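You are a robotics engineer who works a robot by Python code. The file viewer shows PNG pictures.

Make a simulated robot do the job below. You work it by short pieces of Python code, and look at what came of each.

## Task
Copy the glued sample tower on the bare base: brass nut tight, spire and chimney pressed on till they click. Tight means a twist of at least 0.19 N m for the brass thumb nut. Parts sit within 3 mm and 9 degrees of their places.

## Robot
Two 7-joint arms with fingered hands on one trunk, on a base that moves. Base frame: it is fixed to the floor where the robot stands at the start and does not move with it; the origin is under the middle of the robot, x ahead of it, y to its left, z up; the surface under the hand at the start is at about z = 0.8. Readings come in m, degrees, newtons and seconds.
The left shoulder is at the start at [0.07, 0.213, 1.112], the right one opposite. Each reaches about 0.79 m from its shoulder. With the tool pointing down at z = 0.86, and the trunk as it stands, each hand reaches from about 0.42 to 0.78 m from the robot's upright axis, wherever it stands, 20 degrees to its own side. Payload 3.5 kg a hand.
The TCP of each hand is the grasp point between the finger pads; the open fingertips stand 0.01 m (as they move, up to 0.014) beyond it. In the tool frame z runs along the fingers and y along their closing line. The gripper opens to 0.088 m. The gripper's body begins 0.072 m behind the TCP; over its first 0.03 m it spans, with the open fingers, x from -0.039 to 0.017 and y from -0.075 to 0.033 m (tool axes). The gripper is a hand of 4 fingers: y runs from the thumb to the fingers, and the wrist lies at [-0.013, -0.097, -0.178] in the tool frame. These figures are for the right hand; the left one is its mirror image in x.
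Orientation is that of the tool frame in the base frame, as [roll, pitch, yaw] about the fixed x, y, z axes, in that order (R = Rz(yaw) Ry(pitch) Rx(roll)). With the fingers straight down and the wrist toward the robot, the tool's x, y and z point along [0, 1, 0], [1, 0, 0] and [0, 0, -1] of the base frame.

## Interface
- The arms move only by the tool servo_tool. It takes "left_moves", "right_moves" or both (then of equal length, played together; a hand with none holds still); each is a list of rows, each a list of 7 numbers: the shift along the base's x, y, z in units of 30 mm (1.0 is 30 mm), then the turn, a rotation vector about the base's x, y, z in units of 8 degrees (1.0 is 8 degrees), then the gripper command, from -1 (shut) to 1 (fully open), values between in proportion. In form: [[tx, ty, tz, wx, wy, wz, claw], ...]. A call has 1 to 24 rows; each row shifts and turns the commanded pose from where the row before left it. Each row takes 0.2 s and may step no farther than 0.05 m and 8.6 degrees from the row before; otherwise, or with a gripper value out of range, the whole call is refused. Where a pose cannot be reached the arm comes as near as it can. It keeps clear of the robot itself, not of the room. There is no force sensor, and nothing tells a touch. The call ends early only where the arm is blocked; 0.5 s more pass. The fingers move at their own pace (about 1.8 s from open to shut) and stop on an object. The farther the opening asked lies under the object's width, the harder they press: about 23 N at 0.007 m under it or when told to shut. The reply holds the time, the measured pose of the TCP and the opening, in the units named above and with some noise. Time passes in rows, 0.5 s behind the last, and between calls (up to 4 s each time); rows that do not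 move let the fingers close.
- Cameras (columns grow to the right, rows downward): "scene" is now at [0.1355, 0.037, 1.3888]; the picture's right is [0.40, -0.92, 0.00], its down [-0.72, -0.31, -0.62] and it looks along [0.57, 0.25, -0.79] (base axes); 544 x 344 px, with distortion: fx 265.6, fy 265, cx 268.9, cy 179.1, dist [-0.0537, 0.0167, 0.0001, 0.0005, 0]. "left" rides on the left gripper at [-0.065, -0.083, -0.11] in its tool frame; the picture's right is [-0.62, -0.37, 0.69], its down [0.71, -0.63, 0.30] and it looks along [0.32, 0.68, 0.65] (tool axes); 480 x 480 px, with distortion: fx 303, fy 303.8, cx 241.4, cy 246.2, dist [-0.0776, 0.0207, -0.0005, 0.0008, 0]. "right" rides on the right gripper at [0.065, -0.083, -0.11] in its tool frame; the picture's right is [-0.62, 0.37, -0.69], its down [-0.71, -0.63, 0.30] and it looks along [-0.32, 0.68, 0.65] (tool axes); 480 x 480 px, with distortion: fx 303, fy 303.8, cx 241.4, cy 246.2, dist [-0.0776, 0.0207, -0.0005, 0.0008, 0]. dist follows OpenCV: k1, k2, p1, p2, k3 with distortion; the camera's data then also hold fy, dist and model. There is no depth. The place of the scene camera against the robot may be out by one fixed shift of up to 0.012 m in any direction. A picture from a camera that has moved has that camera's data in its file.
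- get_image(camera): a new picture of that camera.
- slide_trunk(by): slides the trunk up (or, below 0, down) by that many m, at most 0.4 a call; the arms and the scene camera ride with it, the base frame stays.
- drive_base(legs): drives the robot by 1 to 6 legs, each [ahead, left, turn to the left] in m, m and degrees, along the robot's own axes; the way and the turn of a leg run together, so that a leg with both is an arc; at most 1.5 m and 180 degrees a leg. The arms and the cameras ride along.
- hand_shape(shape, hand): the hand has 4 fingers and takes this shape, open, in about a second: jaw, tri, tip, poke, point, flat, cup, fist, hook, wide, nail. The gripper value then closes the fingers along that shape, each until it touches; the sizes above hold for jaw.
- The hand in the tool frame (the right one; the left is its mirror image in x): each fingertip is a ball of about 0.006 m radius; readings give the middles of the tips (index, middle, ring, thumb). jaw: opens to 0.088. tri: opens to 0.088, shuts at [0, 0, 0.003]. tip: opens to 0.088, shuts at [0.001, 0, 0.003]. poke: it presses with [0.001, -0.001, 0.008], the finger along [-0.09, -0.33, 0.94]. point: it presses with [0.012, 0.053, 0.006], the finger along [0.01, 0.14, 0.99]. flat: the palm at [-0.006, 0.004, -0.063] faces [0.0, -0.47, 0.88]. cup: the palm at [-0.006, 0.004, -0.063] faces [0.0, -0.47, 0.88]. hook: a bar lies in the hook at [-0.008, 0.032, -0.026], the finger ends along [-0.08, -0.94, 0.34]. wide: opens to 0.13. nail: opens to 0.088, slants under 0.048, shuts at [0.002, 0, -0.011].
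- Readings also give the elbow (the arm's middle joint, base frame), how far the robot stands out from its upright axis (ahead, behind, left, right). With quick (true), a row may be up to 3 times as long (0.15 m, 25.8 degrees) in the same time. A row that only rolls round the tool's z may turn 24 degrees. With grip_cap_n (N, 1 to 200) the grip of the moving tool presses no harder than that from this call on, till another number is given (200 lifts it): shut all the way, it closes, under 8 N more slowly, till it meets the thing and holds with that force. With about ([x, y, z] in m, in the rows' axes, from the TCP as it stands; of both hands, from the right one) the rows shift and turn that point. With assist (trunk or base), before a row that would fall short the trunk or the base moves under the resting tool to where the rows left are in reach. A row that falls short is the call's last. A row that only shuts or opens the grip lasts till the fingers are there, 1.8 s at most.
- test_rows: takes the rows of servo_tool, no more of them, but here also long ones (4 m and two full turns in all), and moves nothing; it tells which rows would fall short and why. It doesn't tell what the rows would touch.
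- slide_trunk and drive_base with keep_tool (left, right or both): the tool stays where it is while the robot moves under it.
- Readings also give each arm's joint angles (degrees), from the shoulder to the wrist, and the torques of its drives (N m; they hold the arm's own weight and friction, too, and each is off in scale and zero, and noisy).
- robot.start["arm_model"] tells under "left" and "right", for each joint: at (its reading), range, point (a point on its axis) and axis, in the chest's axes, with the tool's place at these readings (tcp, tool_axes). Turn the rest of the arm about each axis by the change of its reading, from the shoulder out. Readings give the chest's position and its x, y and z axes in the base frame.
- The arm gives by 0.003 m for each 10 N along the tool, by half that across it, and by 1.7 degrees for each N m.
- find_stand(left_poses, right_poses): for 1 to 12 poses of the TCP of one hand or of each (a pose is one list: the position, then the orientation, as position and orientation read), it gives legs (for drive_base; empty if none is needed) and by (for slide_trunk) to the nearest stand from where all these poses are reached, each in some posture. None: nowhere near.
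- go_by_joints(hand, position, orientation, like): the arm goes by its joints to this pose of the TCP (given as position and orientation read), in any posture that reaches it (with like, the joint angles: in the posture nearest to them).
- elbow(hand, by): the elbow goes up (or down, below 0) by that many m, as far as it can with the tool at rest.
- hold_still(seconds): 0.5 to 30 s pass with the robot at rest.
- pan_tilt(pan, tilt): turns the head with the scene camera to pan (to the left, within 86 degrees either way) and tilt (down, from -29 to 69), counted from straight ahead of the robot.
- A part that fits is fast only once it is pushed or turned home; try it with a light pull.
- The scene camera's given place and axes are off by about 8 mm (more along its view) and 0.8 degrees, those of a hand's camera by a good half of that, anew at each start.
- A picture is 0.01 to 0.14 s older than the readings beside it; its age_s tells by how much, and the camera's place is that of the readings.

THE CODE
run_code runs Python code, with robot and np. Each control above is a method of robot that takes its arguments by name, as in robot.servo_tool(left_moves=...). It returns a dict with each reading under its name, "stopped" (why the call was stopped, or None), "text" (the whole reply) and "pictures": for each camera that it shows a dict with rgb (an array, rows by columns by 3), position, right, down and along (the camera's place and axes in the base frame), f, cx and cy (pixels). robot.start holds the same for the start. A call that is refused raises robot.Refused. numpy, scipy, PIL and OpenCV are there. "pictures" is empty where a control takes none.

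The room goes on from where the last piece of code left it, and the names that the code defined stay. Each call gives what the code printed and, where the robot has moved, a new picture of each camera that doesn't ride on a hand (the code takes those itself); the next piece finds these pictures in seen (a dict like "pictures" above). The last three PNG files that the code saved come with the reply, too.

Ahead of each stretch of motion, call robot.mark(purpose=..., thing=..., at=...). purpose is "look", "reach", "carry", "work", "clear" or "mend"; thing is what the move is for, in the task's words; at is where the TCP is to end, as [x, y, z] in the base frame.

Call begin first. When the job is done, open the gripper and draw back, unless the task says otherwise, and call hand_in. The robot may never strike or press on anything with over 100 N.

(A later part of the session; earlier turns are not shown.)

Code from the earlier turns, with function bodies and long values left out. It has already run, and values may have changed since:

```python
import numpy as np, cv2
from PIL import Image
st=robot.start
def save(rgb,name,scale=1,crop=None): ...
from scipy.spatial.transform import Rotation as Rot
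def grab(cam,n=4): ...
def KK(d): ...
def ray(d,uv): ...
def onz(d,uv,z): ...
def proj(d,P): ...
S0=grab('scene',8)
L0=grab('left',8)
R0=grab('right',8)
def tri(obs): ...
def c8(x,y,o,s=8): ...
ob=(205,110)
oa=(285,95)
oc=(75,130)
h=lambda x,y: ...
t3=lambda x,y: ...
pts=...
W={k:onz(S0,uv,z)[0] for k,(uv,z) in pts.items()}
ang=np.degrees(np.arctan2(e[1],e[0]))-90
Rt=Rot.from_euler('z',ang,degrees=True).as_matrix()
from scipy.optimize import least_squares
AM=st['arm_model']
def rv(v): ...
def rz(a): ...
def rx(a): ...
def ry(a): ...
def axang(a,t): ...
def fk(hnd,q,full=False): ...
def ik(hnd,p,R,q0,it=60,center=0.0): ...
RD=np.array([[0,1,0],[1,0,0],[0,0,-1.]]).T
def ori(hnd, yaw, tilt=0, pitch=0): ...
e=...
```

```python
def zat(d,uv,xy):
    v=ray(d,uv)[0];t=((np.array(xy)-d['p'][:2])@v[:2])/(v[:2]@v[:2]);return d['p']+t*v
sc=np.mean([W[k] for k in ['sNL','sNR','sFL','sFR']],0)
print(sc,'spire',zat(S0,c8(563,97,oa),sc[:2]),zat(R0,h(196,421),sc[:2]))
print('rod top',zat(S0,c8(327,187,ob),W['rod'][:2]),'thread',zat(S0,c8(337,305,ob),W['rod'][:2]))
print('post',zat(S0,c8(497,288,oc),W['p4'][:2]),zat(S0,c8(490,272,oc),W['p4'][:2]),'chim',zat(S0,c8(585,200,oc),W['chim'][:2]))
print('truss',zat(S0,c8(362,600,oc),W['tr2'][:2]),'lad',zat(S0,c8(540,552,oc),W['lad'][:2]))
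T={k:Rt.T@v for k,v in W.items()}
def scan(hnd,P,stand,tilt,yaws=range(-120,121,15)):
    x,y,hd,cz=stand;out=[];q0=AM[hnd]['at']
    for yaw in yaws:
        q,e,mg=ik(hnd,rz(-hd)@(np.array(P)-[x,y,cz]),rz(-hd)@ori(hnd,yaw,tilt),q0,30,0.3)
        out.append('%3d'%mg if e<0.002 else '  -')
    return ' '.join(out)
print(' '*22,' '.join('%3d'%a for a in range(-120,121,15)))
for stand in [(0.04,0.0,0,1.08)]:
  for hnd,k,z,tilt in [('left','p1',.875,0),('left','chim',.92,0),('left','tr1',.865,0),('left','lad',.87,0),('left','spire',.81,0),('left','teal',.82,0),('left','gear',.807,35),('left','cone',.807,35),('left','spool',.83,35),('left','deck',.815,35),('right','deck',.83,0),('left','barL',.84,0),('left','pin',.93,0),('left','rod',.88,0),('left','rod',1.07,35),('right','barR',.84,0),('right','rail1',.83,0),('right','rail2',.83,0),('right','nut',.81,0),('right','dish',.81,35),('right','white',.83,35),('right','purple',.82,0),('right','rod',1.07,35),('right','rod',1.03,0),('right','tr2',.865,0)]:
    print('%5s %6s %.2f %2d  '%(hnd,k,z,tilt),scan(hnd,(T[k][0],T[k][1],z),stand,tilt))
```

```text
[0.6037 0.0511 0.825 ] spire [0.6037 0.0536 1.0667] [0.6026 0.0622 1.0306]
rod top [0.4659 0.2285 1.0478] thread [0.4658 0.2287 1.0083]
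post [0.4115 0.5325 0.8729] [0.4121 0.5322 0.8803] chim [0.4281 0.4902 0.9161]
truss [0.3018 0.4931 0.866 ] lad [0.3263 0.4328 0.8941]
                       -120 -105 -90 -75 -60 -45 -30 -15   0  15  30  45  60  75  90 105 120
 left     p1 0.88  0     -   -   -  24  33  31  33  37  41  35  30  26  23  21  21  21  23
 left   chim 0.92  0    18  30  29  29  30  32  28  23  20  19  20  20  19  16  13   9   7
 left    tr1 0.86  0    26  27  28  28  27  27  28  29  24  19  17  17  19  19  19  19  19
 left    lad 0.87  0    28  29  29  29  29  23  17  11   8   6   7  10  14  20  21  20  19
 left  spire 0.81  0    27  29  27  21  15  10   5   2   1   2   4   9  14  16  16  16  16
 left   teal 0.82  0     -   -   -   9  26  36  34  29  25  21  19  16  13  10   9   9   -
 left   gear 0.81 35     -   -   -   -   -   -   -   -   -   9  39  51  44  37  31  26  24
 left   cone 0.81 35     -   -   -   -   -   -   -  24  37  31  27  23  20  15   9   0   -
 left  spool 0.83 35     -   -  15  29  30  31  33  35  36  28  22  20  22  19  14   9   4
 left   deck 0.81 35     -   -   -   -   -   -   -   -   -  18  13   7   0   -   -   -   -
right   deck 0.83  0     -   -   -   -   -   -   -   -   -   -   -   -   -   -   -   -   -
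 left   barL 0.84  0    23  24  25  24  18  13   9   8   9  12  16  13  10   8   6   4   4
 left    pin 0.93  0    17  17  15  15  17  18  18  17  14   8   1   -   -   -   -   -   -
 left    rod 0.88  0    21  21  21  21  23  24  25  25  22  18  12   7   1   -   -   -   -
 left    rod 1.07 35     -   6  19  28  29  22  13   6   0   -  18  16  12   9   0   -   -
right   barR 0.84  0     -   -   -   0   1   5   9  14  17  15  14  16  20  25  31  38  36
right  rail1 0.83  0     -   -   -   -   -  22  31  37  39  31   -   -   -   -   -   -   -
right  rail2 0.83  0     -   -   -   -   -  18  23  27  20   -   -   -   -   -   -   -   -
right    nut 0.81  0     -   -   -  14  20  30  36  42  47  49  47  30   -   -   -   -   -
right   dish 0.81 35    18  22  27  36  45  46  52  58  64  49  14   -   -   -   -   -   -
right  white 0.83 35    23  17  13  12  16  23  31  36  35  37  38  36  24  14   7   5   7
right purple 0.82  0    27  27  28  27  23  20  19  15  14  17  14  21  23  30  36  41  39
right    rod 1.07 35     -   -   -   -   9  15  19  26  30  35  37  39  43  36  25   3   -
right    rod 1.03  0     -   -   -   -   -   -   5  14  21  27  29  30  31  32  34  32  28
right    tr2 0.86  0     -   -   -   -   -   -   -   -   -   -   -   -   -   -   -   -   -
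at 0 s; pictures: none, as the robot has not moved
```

```python
LOG=[];last=st
def note(r,show=True):
    global last
    last=r;LOG.append({k:v for k,v in r.items() if k!='pictures'})
    if show:
        print('t',r['clock'],'stopped',r['stopped'],'| robot',r['robot x, y, heading'],'chest',r['chest position'])
        for hd in ['left','right']:
            print(hd,r[hd+'_position'],r[hd+'_orientation'],r[hd+'_grip_width'],r[hd+'_joint angles'])
    return r
robot.mark(purpose='reach',thing='tower parts in the left racks',at=[0.236,0.534,1.053])
r=note(robot.drive_base(legs=[[0.03,0.006,22.5]]))
print(r['text'])
r=note(robot.pan_tilt(pan=2,tilt=52))
S1=grab('scene',8);L1=grab('left',8);R1=grab('right',8)
save(S1['rgb'],'a.png',3);save(L1['rgb'],'b.png',2);save(R1['rgb'],'c.png',2)
print(S1['p'],L1['p'],R1['p'])
```

```text
t 1.7 stopped None | robot [0.0274, 0.0137, 22.6] chest [0.0282, 0.0144, 1.1109]
left [0.2358, 0.5348, 1.054] [-179.9, 0.1, 112.5] 0.0878 [167.0, -0.3, -57.1, 123.8, -42.7, -17.7, -29.0]
right [0.5529, 0.2097, 1.1271] [180.0, 0.1, 112.5] 0.0876 [150.6, -2.6, 44.0, 80.3, 46.4, -30.4, -4.9]
clock: 1.7
left_position: [0.2358, 0.5348, 1.054]
left_orientation: [-179.9, 0.1, 112.5]
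left_grip_width: 0.0878
left_shape: jaw
left_fingertips: [[-0.0044, 0.0495, 0.0017], [0.0091, 0.0506, 0.0031], [0.0227, 0.0503, -0.0001], [-0.0007, -0.0502, 0.0011]]
left_joint angles: [167.0, -0.3, -57.1, 123.8, -42.7, -17.7, -29.0]
left_joint torques: [8.59, -4.72, -1.09, -3.8, -0.23, 0.3, -0.03]
left_elbow: [0.0781, 0.2887, 1.3947]
right_position: [0.5529, 0.2097, 1.1271]
right_orientation: [180.0, 0.1, 112.5]
right_grip_width: 0.0876
right_shape: jaw
right_fingertips: [[0.0052, 0.0498, 0.002], [-0.0087, 0.0499, 0.003], [-0.0221, 0.0505, 0.0005], [0.0002, -0.0498, 0.0008]]
right_joint angles: [150.6, -2.6, 44.0, 80.3, 46.4, -30.4, -4.9]
right_joint torques: [14.17, 2.55, 1.01, -5.92, -0.13, 0.24, 0.14]
right_elbow: [0.3083, -0.0623, 1.3575]
trunk travel left (down, up): [-0.675, 0.165]
robot x, y, heading: [0.0274, 0.0137, 22.6]
stands out: [0.626, 0.265, 0.464, 0.275]
chest position: [0.0282, 0.0144, 1.1109]
chest axes: [[0.924, 0.3824, -0.0023], [-0.3824, 0.924, -0.0004], [0.002, 0.0012, 1.0]]
head pan, tilt: [23.4, 51.7]
t 3.0 stopped None | robot [0.0275, 0.0137, 22.6] chest [0.0301, 0.0136, 1.1115]
left [0.2356, 0.5354, 1.0523] [-179.9, 0.1, 112.5] 0.0878 [167.0, -0.3, -57.1, 123.7, -42.7, -17.8, -29.0]
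right [0.5533, 0.2111, 1.1262] [180.0, 0.1, 112.5] 0.0876 [150.6, -2.6, 44.0, 80.3, 46.4, -30.5, -4.9]
[0.1574 0.0708 1.3883] [0.1833 0.4425 1.1634] [0.4523 0.2406 1.2354]
at 3 s; pictures: scene, a.png, b.png, c.png
```

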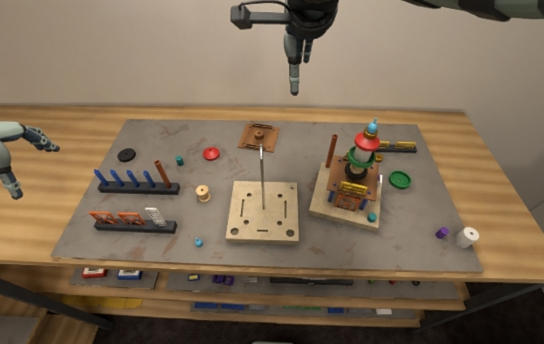

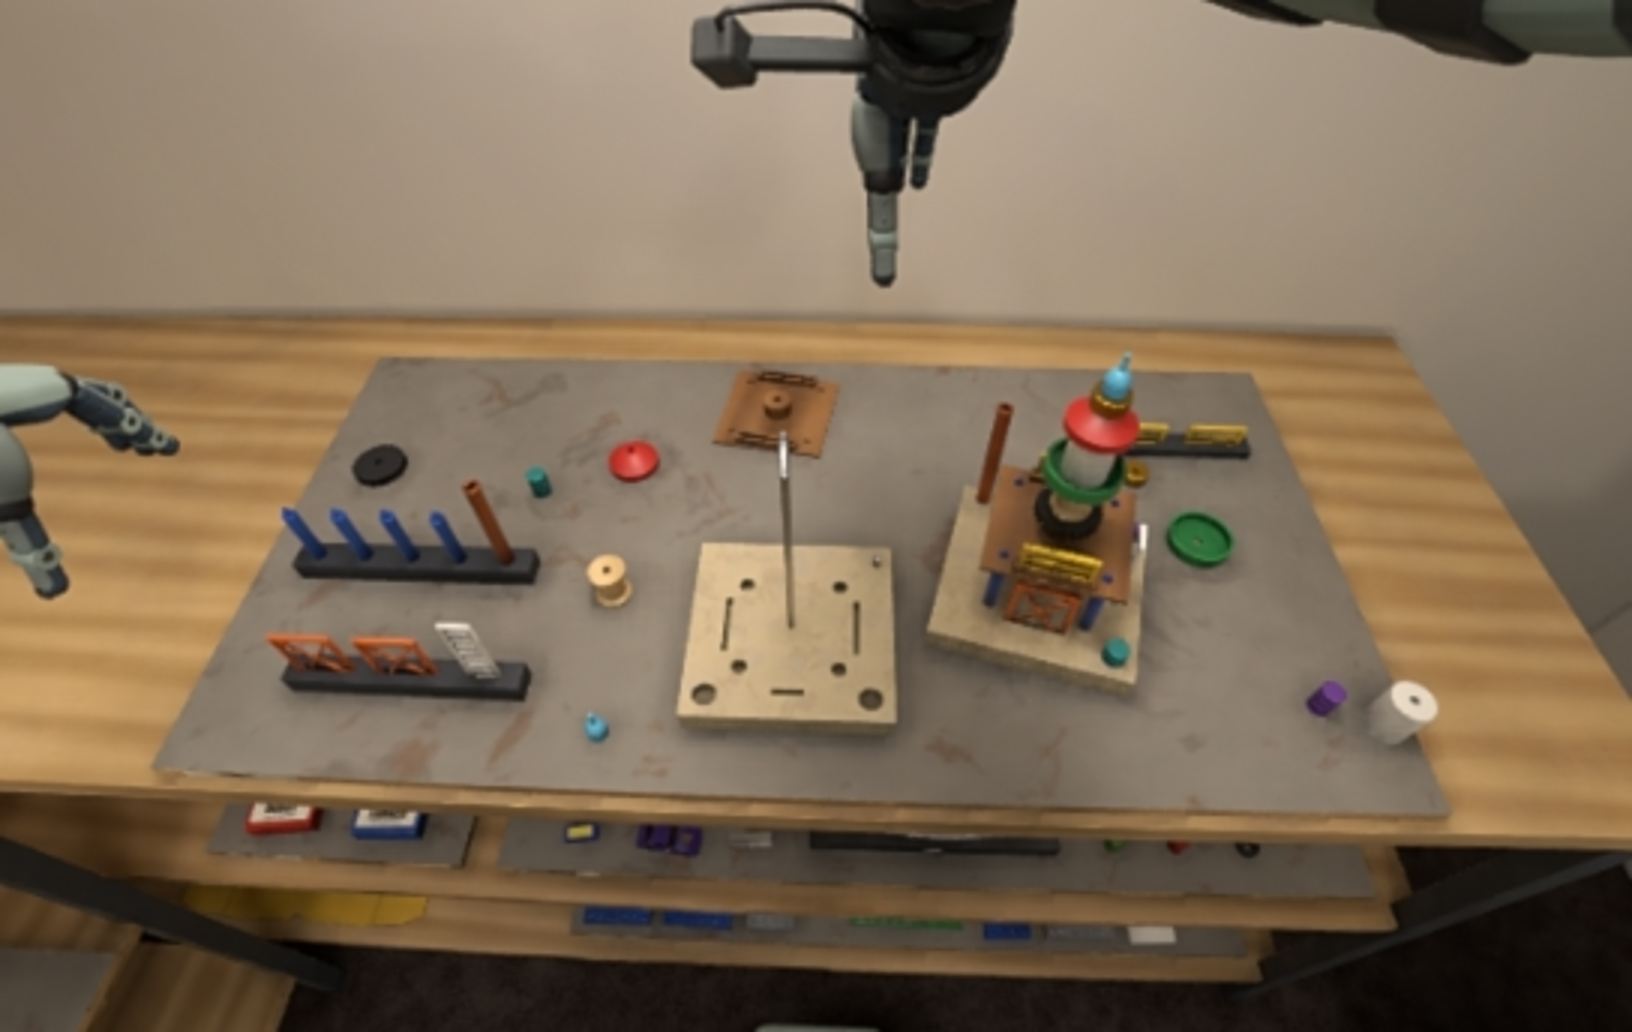

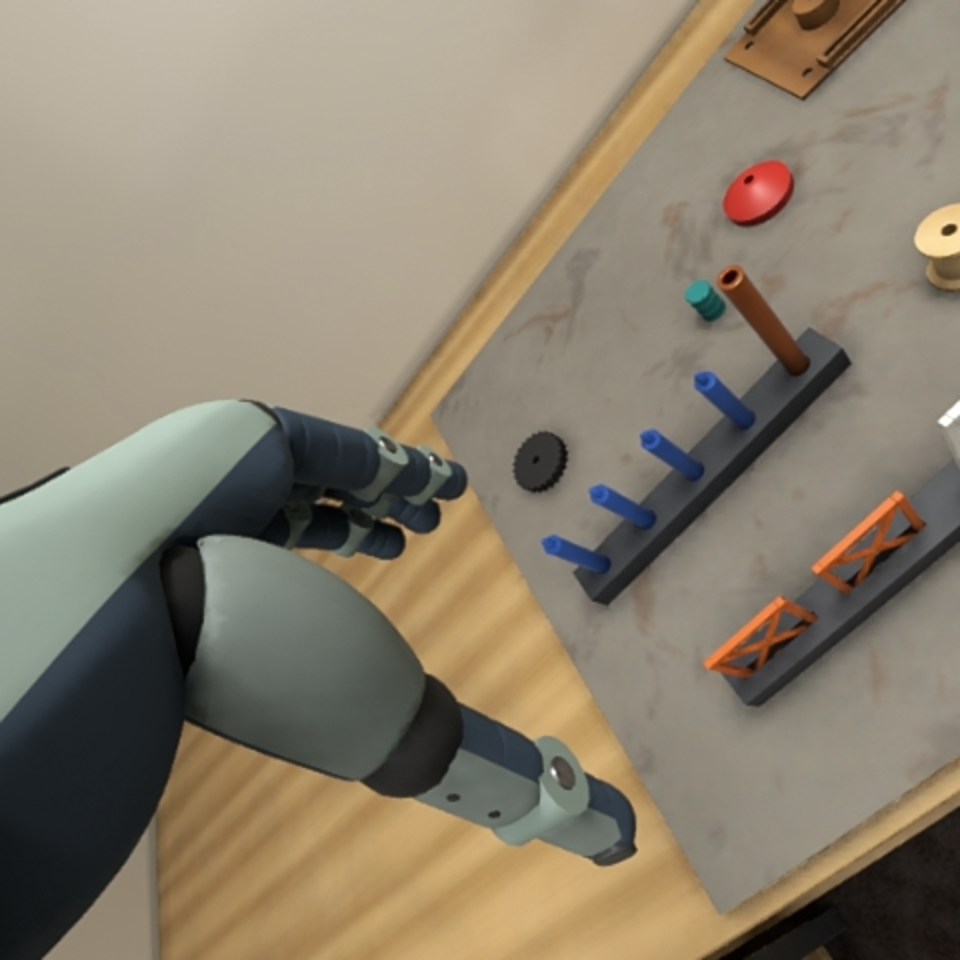

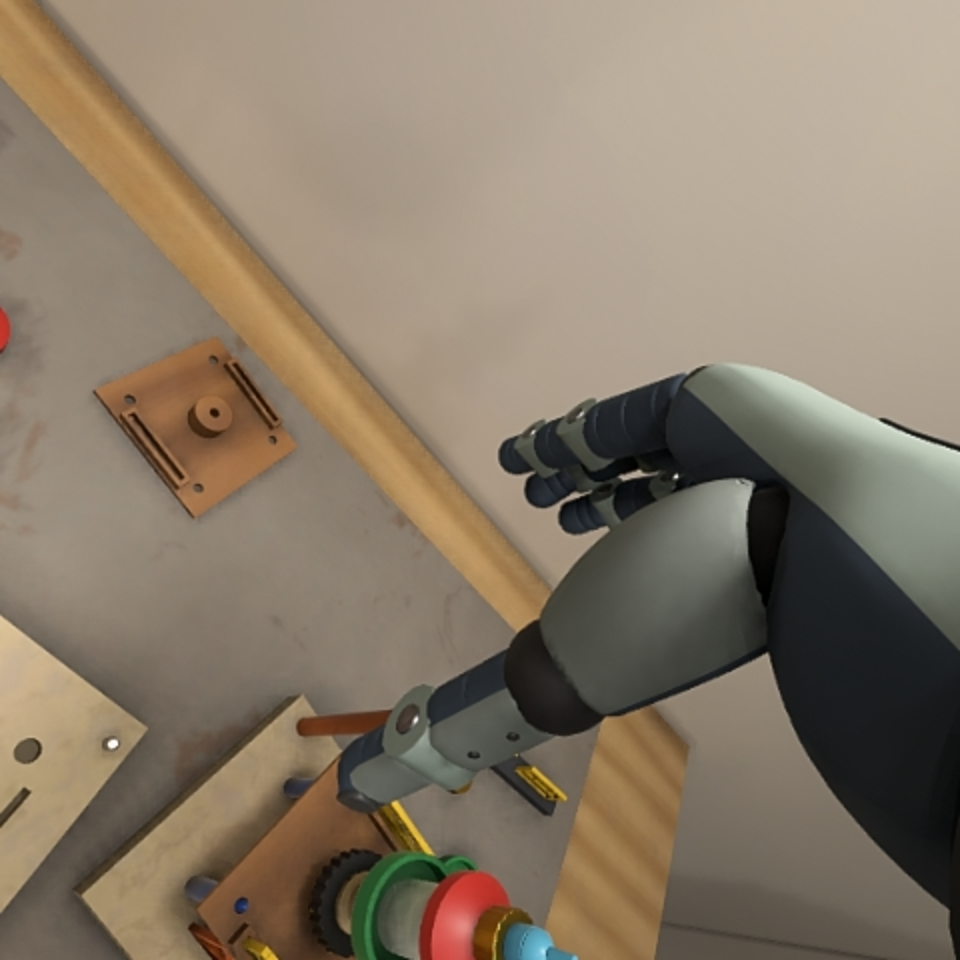

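```python
RT=rz(22.5)   # table frame -> base frame
VIEWS={}
CAL={c:np.zeros(6) for c in ['scene','left','right']}
def setcal(d,cal=None):
    c=CAL[d['cam']] if cal is None else cal
    e=d.get('eps',np.zeros(6))
    d['p']=d['p0']+d['R0']@(c[:3]+e[:3]);d['R']=d['R0']@rv(c[3:]+e[3:]);return d
def addview(name,d):
    d['p0']=RT.T@d['p'];d['R0']=RT.T@d['R'];d['name']=name;d['rgb']=d['rgb'].astype(np.float32);VIEWS[name]=d;setcal(d);return d
for n,d in dict(S0=S0,L0=L0,R0=R0,S1=S1,L1=L1,R1=R1).items(): addview(n,d)
OBS={
'matFL':{'S0':t3(358,350),'S1':t3(379,358),'L1':h(433,413)},
'matFR':{'S0':t3(1207,353),'S1':t3(1252,375),'R0':h(446,412)},
'matNR':{'S0':t3(1390,765),'S1':t3(1447,813)},
'matNL':{'S1':t3(155,767),'L1':h(723,913)},
'bFL':{'S0':c8(150,505,ob),'L0':h(782,461),'S1':t3(701,543)},
'bFR':{'S0':c8(638,512,ob),'L0':h(898,202),'S1':t3(892,548),'R1':h(147,728)},
'hFL':{'S0':c8(267,607,ob),'L0':h(891,407),'S1':t3(747,583)},
'hFR':{'S0':c8(506,609,ob),'S1':t3(839,586),'R1':h(28,750)},
'spool':{'S0':c8(941,414,oc),'L0':h(779,608),'L1':h(949,230),'S1':t3(606,570)},
'chim':{'S0':c8(585,200,oc),'L0':h(582,746),'L1':h(731,276),'S1':t3(471,486)},
'gear':{'S0':c8(350,157,oc),'L0':h(448,848),'L1':h(535,459),'S1':t3(378,464)},
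'cone':{'S0':c8(1008,115,oc),'L0':h(579,526),'L1':h(749,179)},
'hub':{'S0':c8(349,141,ob),'L0':h(586,339),'R1':h(214,413),'S1':t3(777,399)},
'dNL':{'S0':c8(184,252,ob),'L0':h(607,429),'L1':h(803,95),'R1':h(95,391)},
'dFL':{'L0':h(527,386),'L1':h(724,56),'R1':h(217,337)},
'dFR':{'L0':h(591,277),'R1':h(297,447)},
'dNR':{'L0':h(686,304),'R1':h(195,516)},
'dish':{'S0':c8(795,599,oa),'R0':h(290,583),'S1':t3(1198,541)},
'nut':{'S0':c8(635,430,oa),'R0':h(273,468)},
'schim':{'S0':c8(282,261,oa),'R0':h(75,336),'S1':t3(1004,408)},
'sspire':{'S0':c8(563,97,oa),'R0':h(196,421),'S1':t3(1127,356)},
'sNR':{'S0':c8(624,963,oa),'R0':h(80,783),'S1':t3(1133,684)},
'sFL':{'S0':c8(190,478,oa),'R0':h(21,393),'R1':h(302,696)},
'sNL':{'S0':c8(90,830,oa),'R1':h(78,890),'S1':t3(928,631)},
'white':{'S0':(451.5,218),'R0':h(385,856),'S1':t3(1414,700)},
'teal':{'L0':h(562,659),'L1':h(698,291),'S0':c8(762,180,oc)},
}
names=list(OBS);X0=np.array([tri([(VIEWS[v],uv) for v,uv in OBS[n].items()])[0] for n in names])
cams=['scene','left','right']
def res(x):
    for i,c in enumerate(cams): CAL[c]=x[6*i:6*i+6]
    for d in VIEWS.values(): setcal(d)
    X=x[18:].reshape(-1,3);r=[]
    for n,P in zip(names,X):
        for v,uv in OBS[n].items(): r+=list((proj(VIEWS[v],P)[0]-uv)/0.4)
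    r+=list(x[:3]/0.008)+list(x[3:6]/0.01)
    for i in (6,12): r+=list(x[i:i+3]/0.003)+list(x[i+3:i+6]/0.006)
    zs=X[:4,2];r+=list((zs-zs.mean())/0.0005)
    return np.array(r)
sol=least_squares(res,np.r_[np.zeros(18),X0.ravel()],loss='soft_l1');rr=res(sol.x)
print(np.sqrt(np.mean(rr**2)),CAL)
for n,P in zip(names,sol.x[18:].reshape(-1,3)): print(n,P,[np.round(proj(VIEWS[v],P)[0]-uv,1).tolist() for v,uv in OBS[n].items()])
```

```text
0.7553706937082096 {'scene': array([ 0.0031,  0.0099,  0.0058, -0.0003, -0.0132, -0.0053]), 'left': array([ 0.    , -0.0025,  0.0036, -0.005 , -0.0015, -0.0002]), 'right': array([ 0.0035,  0.0019, -0.0014, -0.0058,  0.0024, -0.0061])}
matFL [0.8402 0.5162 0.813 ] [[0.1, 0.1], [0.3, 0.1], [-0.2, 0.1]]
matFR [ 0.8522 -0.4424  0.8129] [[-0.2, 0.0], [-0.6, -0.3], [0.3, 0.4]]
matNR [ 0.3735 -0.4466  0.8129] [[-0.2, -0.6], [0.2, 0.5]]
matNL [0.3643 0.5142 0.8129] [[-1.7, 0.2], [0.1, -0.3]]
bFL [0.5782 0.1164 0.8371] [[-0.0, 0.1], [-0.0, -0.0], [-0.0, -0.0]]
bFR [ 0.582  -0.0455  0.8347] [[0.1, -0.3], [0.4, 0.1], [-0.6, -0.1], [0.2, -0.1]]
hFL [0.5387 0.0733 0.8358] [[0.1, -0.1], [-0.0, -0.0], [-0.1, 0.2]]
hFR [ 0.5396 -0.0034  0.8358] [[0.2, -0.1], [0.2, 0.0], [-0.1, -0.1]]
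spool [0.5418 0.1902 0.8431] [[0.3, 0.4], [0.2, 0.2], [-0.3, -0.3], [0.0, 0.1]]
chim [0.5591 0.2831 0.9238] [[0.2, 0.1], [-0.0, 0.0], [-0.1, -0.1], [-0.1, 0.3]]
gear [0.6795 0.4529 0.8179] [[0.1, -0.1], [-0.1, -0.0], [0.4, 0.2], [-0.1, -0.8]]
cone [0.6945 0.1999 0.8286] [[0.5, -0.1], [0.1, 0.3], [-0.1, -0.1]]
hub [0.7712 0.0648 0.8288] [[0.3, -0.1], [0.2, -0.0], [-0.1, -0.3], [0.1, -0.1]]
dNL [0.7253 0.1255 0.8128] [[0.3, -0.3], [-0.3, 0.1], [0.2, 0.1], [-0.1, 0.1]]
dFL [0.8341 0.1091 0.8109] [[-0.2, -0.7], [0.2, 0.3], [-0.1, -0.0]]
dFR [0.8163 0.0027 0.8128] [[0.2, -0.0], [0.0, -0.2]]
dNR [0.7093 0.0191 0.8126] [[-0.6, 0.1], [-0.0, 0.7]]
dish [ 0.61   -0.3195  0.8239] [[0.1, 0.2], [-0.1, -0.0], [0.1, -0.3]]
nut [ 0.6924 -0.2805  0.8227] [[0.0, 0.0], [-0.0, -0.0]]
schim [ 0.6379 -0.1277  0.9472] [[-0.2, -0.1], [0.0, -0.0], [0.1, 0.1]]
sspire [ 0.5566 -0.1706  1.0683] [[0.1, 0.3], [-0.0, -0.0], [-0.1, -0.3]]
sNR [ 0.4566 -0.2267  0.8391] [[-0.3, -0.2], [0.0, -0.0], [0.2, 0.2]]
sFL [ 0.6543 -0.1145  0.8346] [[0.5, -0.4], [0.1, -0.1], [-1.4, 0.1]]
sNL [ 0.5017 -0.072   0.8327] [[-0.4, 0.8], [0.3, 0.1], [-1.0, -0.1]]
white [ 0.4401 -0.4215  0.8589] [[-0.1, -0.1], [0.1, 0.0], [-0.1, 0.2]]
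teal [0.6534 0.2818 0.8346] [[0.0, -0.1], [-0.0, 0.0], [-0.1, 0.1]]
at 3 s; pictures: none, as the robot has not moved
```

```python
def rpy(o): return Rot.from_euler('xyz',o,degrees=True).as_matrix()
MR={};MP={}
def nominal(hnd):
    s=1 if hnd=='right' else -1
    al=np.array([-0.32*s,0.68,0.65]);dn=np.array([-0.71*s,-0.63,0.30]);rt=np.array([-0.62,0.37*s,-0.69*s])
    return np.array([0.065*s,-0.083,-0.11]),Rot.from_matrix(np.array([rt,dn,al]).T).as_matrix()
for hnd,pairs in dict(left=[(st,L0),(LOG[0],L1),(LOG[1],L1)],right=[(st,R0),(LOG[0],R1),(LOG[1],R1)]).items():
    Rs=[];Ps=[]
    for r,d in pairs:
        Rtool=RT.T@rpy(r[hnd+'_orientation']);Rs.append(Rtool.T@d['R0']);Ps.append(Rtool.T@(d['p0']-RT.T@np.array(r[hnd+'_position'])))
    MR[hnd]=Rot.from_matrix(np.array(Rs)).mean().as_matrix();MP[hnd]=nominal(hnd)[0]
    print(hnd,np.array(Ps),MR[hnd].T)
def toolpose(d):
    R=d['R0']@MR[d['cam']].T;return d['p0']-R@MP[d['cam']],R
from PIL import ImageDraw
def overlay(d,name,scale=4,crop=None,pts=(),lines=(),gain=1.0):
    if crop is None: crop=(0,0,d['rgb'].shape[1],d['rgb'].shape[0])
    crop=tuple(int(c) for c in crop)
    im=Image.fromarray(np.clip(255*(d['rgb']/255)**(1/gain),0,255).astype(np.uint8)).crop(crop);im=im.resize((int(im.width*scale),int(im.height*scale)),Image.BICUBIC)
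    dr=ImageDraw.Draw(im);f=lambda uv:((uv[0]+.5-crop[0])*scale-.5,(uv[1]+.5-crop[1])*scale-.5)
    for uv,col in pts:
        for u in np.array(uv).reshape(-1,2):
            x,y=f(u);dr.ellipse([x-1,y-1,x+1,y+1],fill=col)
    for uv,col in lines: dr.line([f(u) for u in uv],fill=col,width=1)
    if name: im.save(name)
    return im
def ballring(d,C,r):
    v=C-d['p'];v/=np.linalg.norm(v);a=np.cross(v,[0.3,0.5,1]);a/=np.linalg.norm(a);b=np.cross(v,a);t=np.linspace(0,2*np.pi,40)
    return proj(d,C+r*(np.outer(np.cos(t),a)+np.outer(np.sin(t),b)))
for d,n,cr in [(L1,'a.png',(150,190,340,450)),(R1,'b.png',(150,190,340,450))]:
    p,R=toolpose(d);tips=p+np.array(last[d['cam']+'_fingertips'])@R.T
    print(proj(d,tips))
    overlay(d,n,5,cr,lines=[(ballring(d,C,0.006),'red') for C in tips],gain=1.4)
```

```text
left [[-0.0667 -0.0817 -0.1099]
 [-0.0654 -0.084  -0.1091]
 [-0.066  -0.0841 -0.1108]] [[-0.6198 -0.3683  0.693 ]
 [ 0.7151 -0.6288  0.3054]
 [ 0.3233  0.6849  0.6531]]
right [[ 0.0666 -0.0854 -0.1081]
 [ 0.0669 -0.0811 -0.1084]
 [ 0.0657 -0.082  -0.1093]] [[-0.6197  0.3687 -0.6928]
 [-0.7144 -0.6305  0.3035]
 [-0.3249  0.683   0.6542]]
[[226.7617 239.0821]
 [214.5486 254.6077]
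 [197.9569 268.8866]
 [307.7073 407.5712]]
[[248.8405 229.7819]
 [261.195  246.5204]
 [276.8223 259.8265]
 [169.7875 387.8925]]
at 3 s; pictures: a.png, b.png
```

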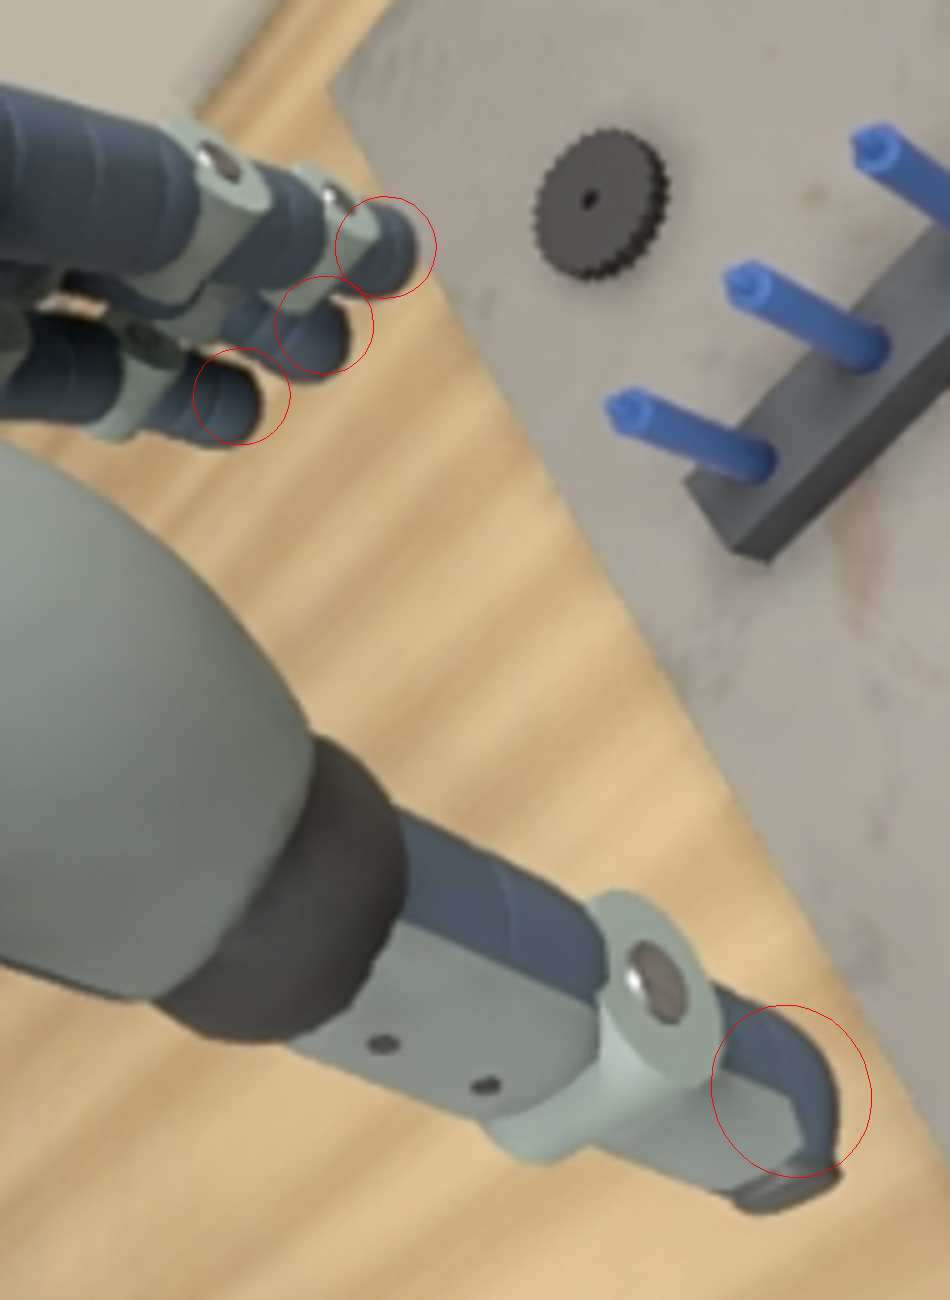

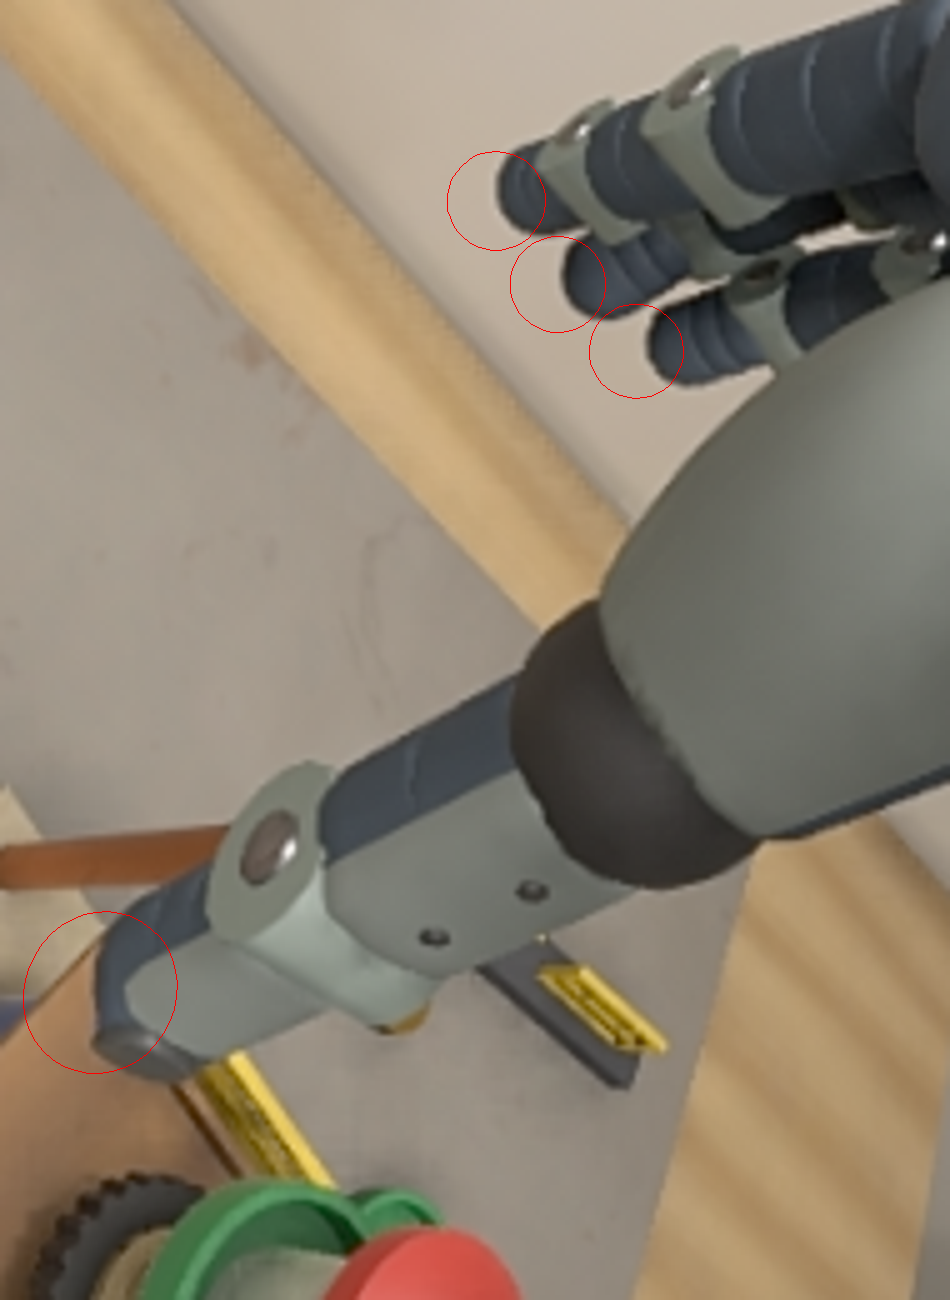

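```python
c5=lambda x,y:c8(x,y,(150,190),5)
TIPOBS=[('L1',0,c5(372,253),.7),('L1',1,c5(305,338),.7),('L1',2,c5(218,406),.7),('L1',3,c5(765,1100),2.),('R1',0,c5(543,187),.7),('R1',1,c5(606,274),.7),('R1',2,c5(692,342),.7),('R1',3,c5(170,990),2.)]
for n in ['L0','L1','R0','R1']: VIEWS[n]['tips']=np.array(last[VIEWS[n]['cam']+'_fingertips'])
def tipres():
    r=[]
    for v,i,uv,s in TIPOBS:
        d=VIEWS[v];p,R=toolpose(d);r+=list((proj(d,p+R@d['tips'][i])[0]-uv)/s)
    return r
OBS['matNL'].pop('S1');OBS.pop('matNL');OBS['sFL'].pop('R1')
names=list(OBS);X0=np.array([tri([(VIEWS[v],uv) for v,uv in OBS[n].items()])[0] for n in names])
def res(x):
    for i,c in enumerate(cams): CAL[c]=x[6*i:6*i+6]
    for d in VIEWS.values(): setcal(d)
    X=x[18:].reshape(-1,3);r=[]
    for n,P in zip(names,X):
        for v,uv in OBS[n].items(): r+=list((proj(VIEWS[v],P)[0]-uv)/0.4)
    r+=list(x[:3]/0.008)+list(x[3:6]/0.01)
    for i in (6,12): r+=list(x[i:i+3]/0.004)+list(x[i+3:i+6]/0.006)
    zs=X[:3,2];r+=list((zs-zs.mean())/0.0005)
    return np.array(r+tipres())
sol=least_squares(res,np.r_[np.zeros(18),X0.ravel()],loss='soft_l1');rr=res(sol.x)
print(np.sqrt(np.mean(rr**2)),CAL,np.round(tipres(),1))
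XP=dict(zip(names,sol.x[18:].reshape(-1,3)))
for n,P in XP.items(): print(n,P,[np.round(proj(VIEWS[v],P)[0]-uv,1).tolist() for v,uv in OBS[n].items()])
overlay(L1,'a.png',5,(260,120,480,370))
```

```text
0.7138519590569455 {'scene': array([ 0.0018,  0.0102,  0.0106, -0.0036, -0.0116, -0.0047]), 'left': array([ 0.0014, -0.0041,  0.0051, -0.0094,  0.004 ,  0.0018]), 'right': array([-0.0031,  0.0034,  0.0006, -0.0062,  0.0074, -0.0112])} [-1.9  0.3 -0.2 -1.7  0.8 -0.5  0.4  1.1  0.5  0.4 -0.3 -0.1 -2.7 -0.2 -0.2 -0.4]
matFL [0.8396 0.5147 0.8078] [[0.0, 0.1], [0.3, 0.2], [-0.3, 0.0]]
matFR [ 0.8517 -0.4421  0.8077] [[-0.2, 0.0], [-0.6, -0.3], [0.3, 0.4]]
matNR [ 0.374  -0.4468  0.8077] [[-0.2, -0.5], [0.2, 0.4]]
bFL [0.576  0.1156 0.8359] [[-0.1, 0.0], [-0.0, -0.0], [0.1, -0.0]]
bFR [ 0.5797 -0.0449  0.8338] [[0.1, -0.4], [0.2, 0.3], [-0.6, -0.2], [0.3, 0.2]]
hFL [0.5365 0.0729 0.8351] [[0.0, -0.2], [0.0, 0.0], [-0.0, 0.2]]
hFR [ 0.538  -0.0031  0.834 ] [[0.2, -0.1], [0.3, 0.1], [-0.1, -0.1]]
spool [0.5402 0.1891 0.8414] [[0.2, 0.4], [0.1, 0.2], [-0.3, -0.3], [0.1, 0.1]]
chim [0.5584 0.2817 0.9214] [[0.1, -0.0], [0.1, -0.0], [-0.1, -0.0], [-0.1, 0.1]]
gear [0.6776 0.451  0.8154] [[-0.3, -0.1], [0.2, -0.3], [0.2, 0.1], [-0.4, -0.8]]
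cone [0.6926 0.1987 0.8257] [[0.5, -0.1], [0.2, 0.3], [-0.2, -0.2]]
hub [0.767  0.0645 0.8272] [[0.1, -0.1], [0.2, -0.0], [-0.0, -0.2], [0.0, -0.0]]
dNL [0.7221 0.1248 0.8104] [[0.2, -0.1], [-0.2, 0.3], [0.4, -0.0], [0.0, -0.1]]
dFL [0.8303 0.1087 0.8081] [[-0.2, -0.4], [0.2, 0.2], [-0.1, -0.1]]
dFR [0.8124 0.003  0.8105] [[0.0, -0.0], [0.0, -0.0]]
dNR [0.7059 0.0192 0.8113] [[-0.7, 0.1], [-0.0, 0.8]]
dish [ 0.6077 -0.3175  0.822 ] [[0.1, 0.2], [-0.1, -0.0], [0.1, -0.2]]
nut [ 0.6891 -0.2786  0.821 ] [[-0.0, -0.0], [0.0, 0.0]]
schim [ 0.6331 -0.1265  0.9465] [[-0.0, 0.0], [-0.0, -0.1], [0.4, 0.3]]
sspire [ 0.5523 -0.1676  1.0676] [[-0.1, 0.2], [0.0, 0.0], [-0.0, -0.3]]
sNR [ 0.4554 -0.2254  0.8373] [[-0.2, -0.2], [-0.1, -0.1], [0.4, 0.3]]
sFL [ 0.6518 -0.1139  0.8301] [[0.4, 0.2], [-0.1, -0.1]]
sNL [ 0.5006 -0.0713  0.8306] [[-0.4, 0.8], [0.4, 0.1], [-1.0, -0.1]]
white [ 0.4394 -0.4194  0.8565] [[-0.1, -0.2], [0.1, 0.0], [-0.0, 0.2]]
teal [0.6517 0.2804 0.832 ] [[0.1, -0.1], [-0.1, -0.0], [-0.2, 0.1]]
at 3 s; pictures: a.png
```

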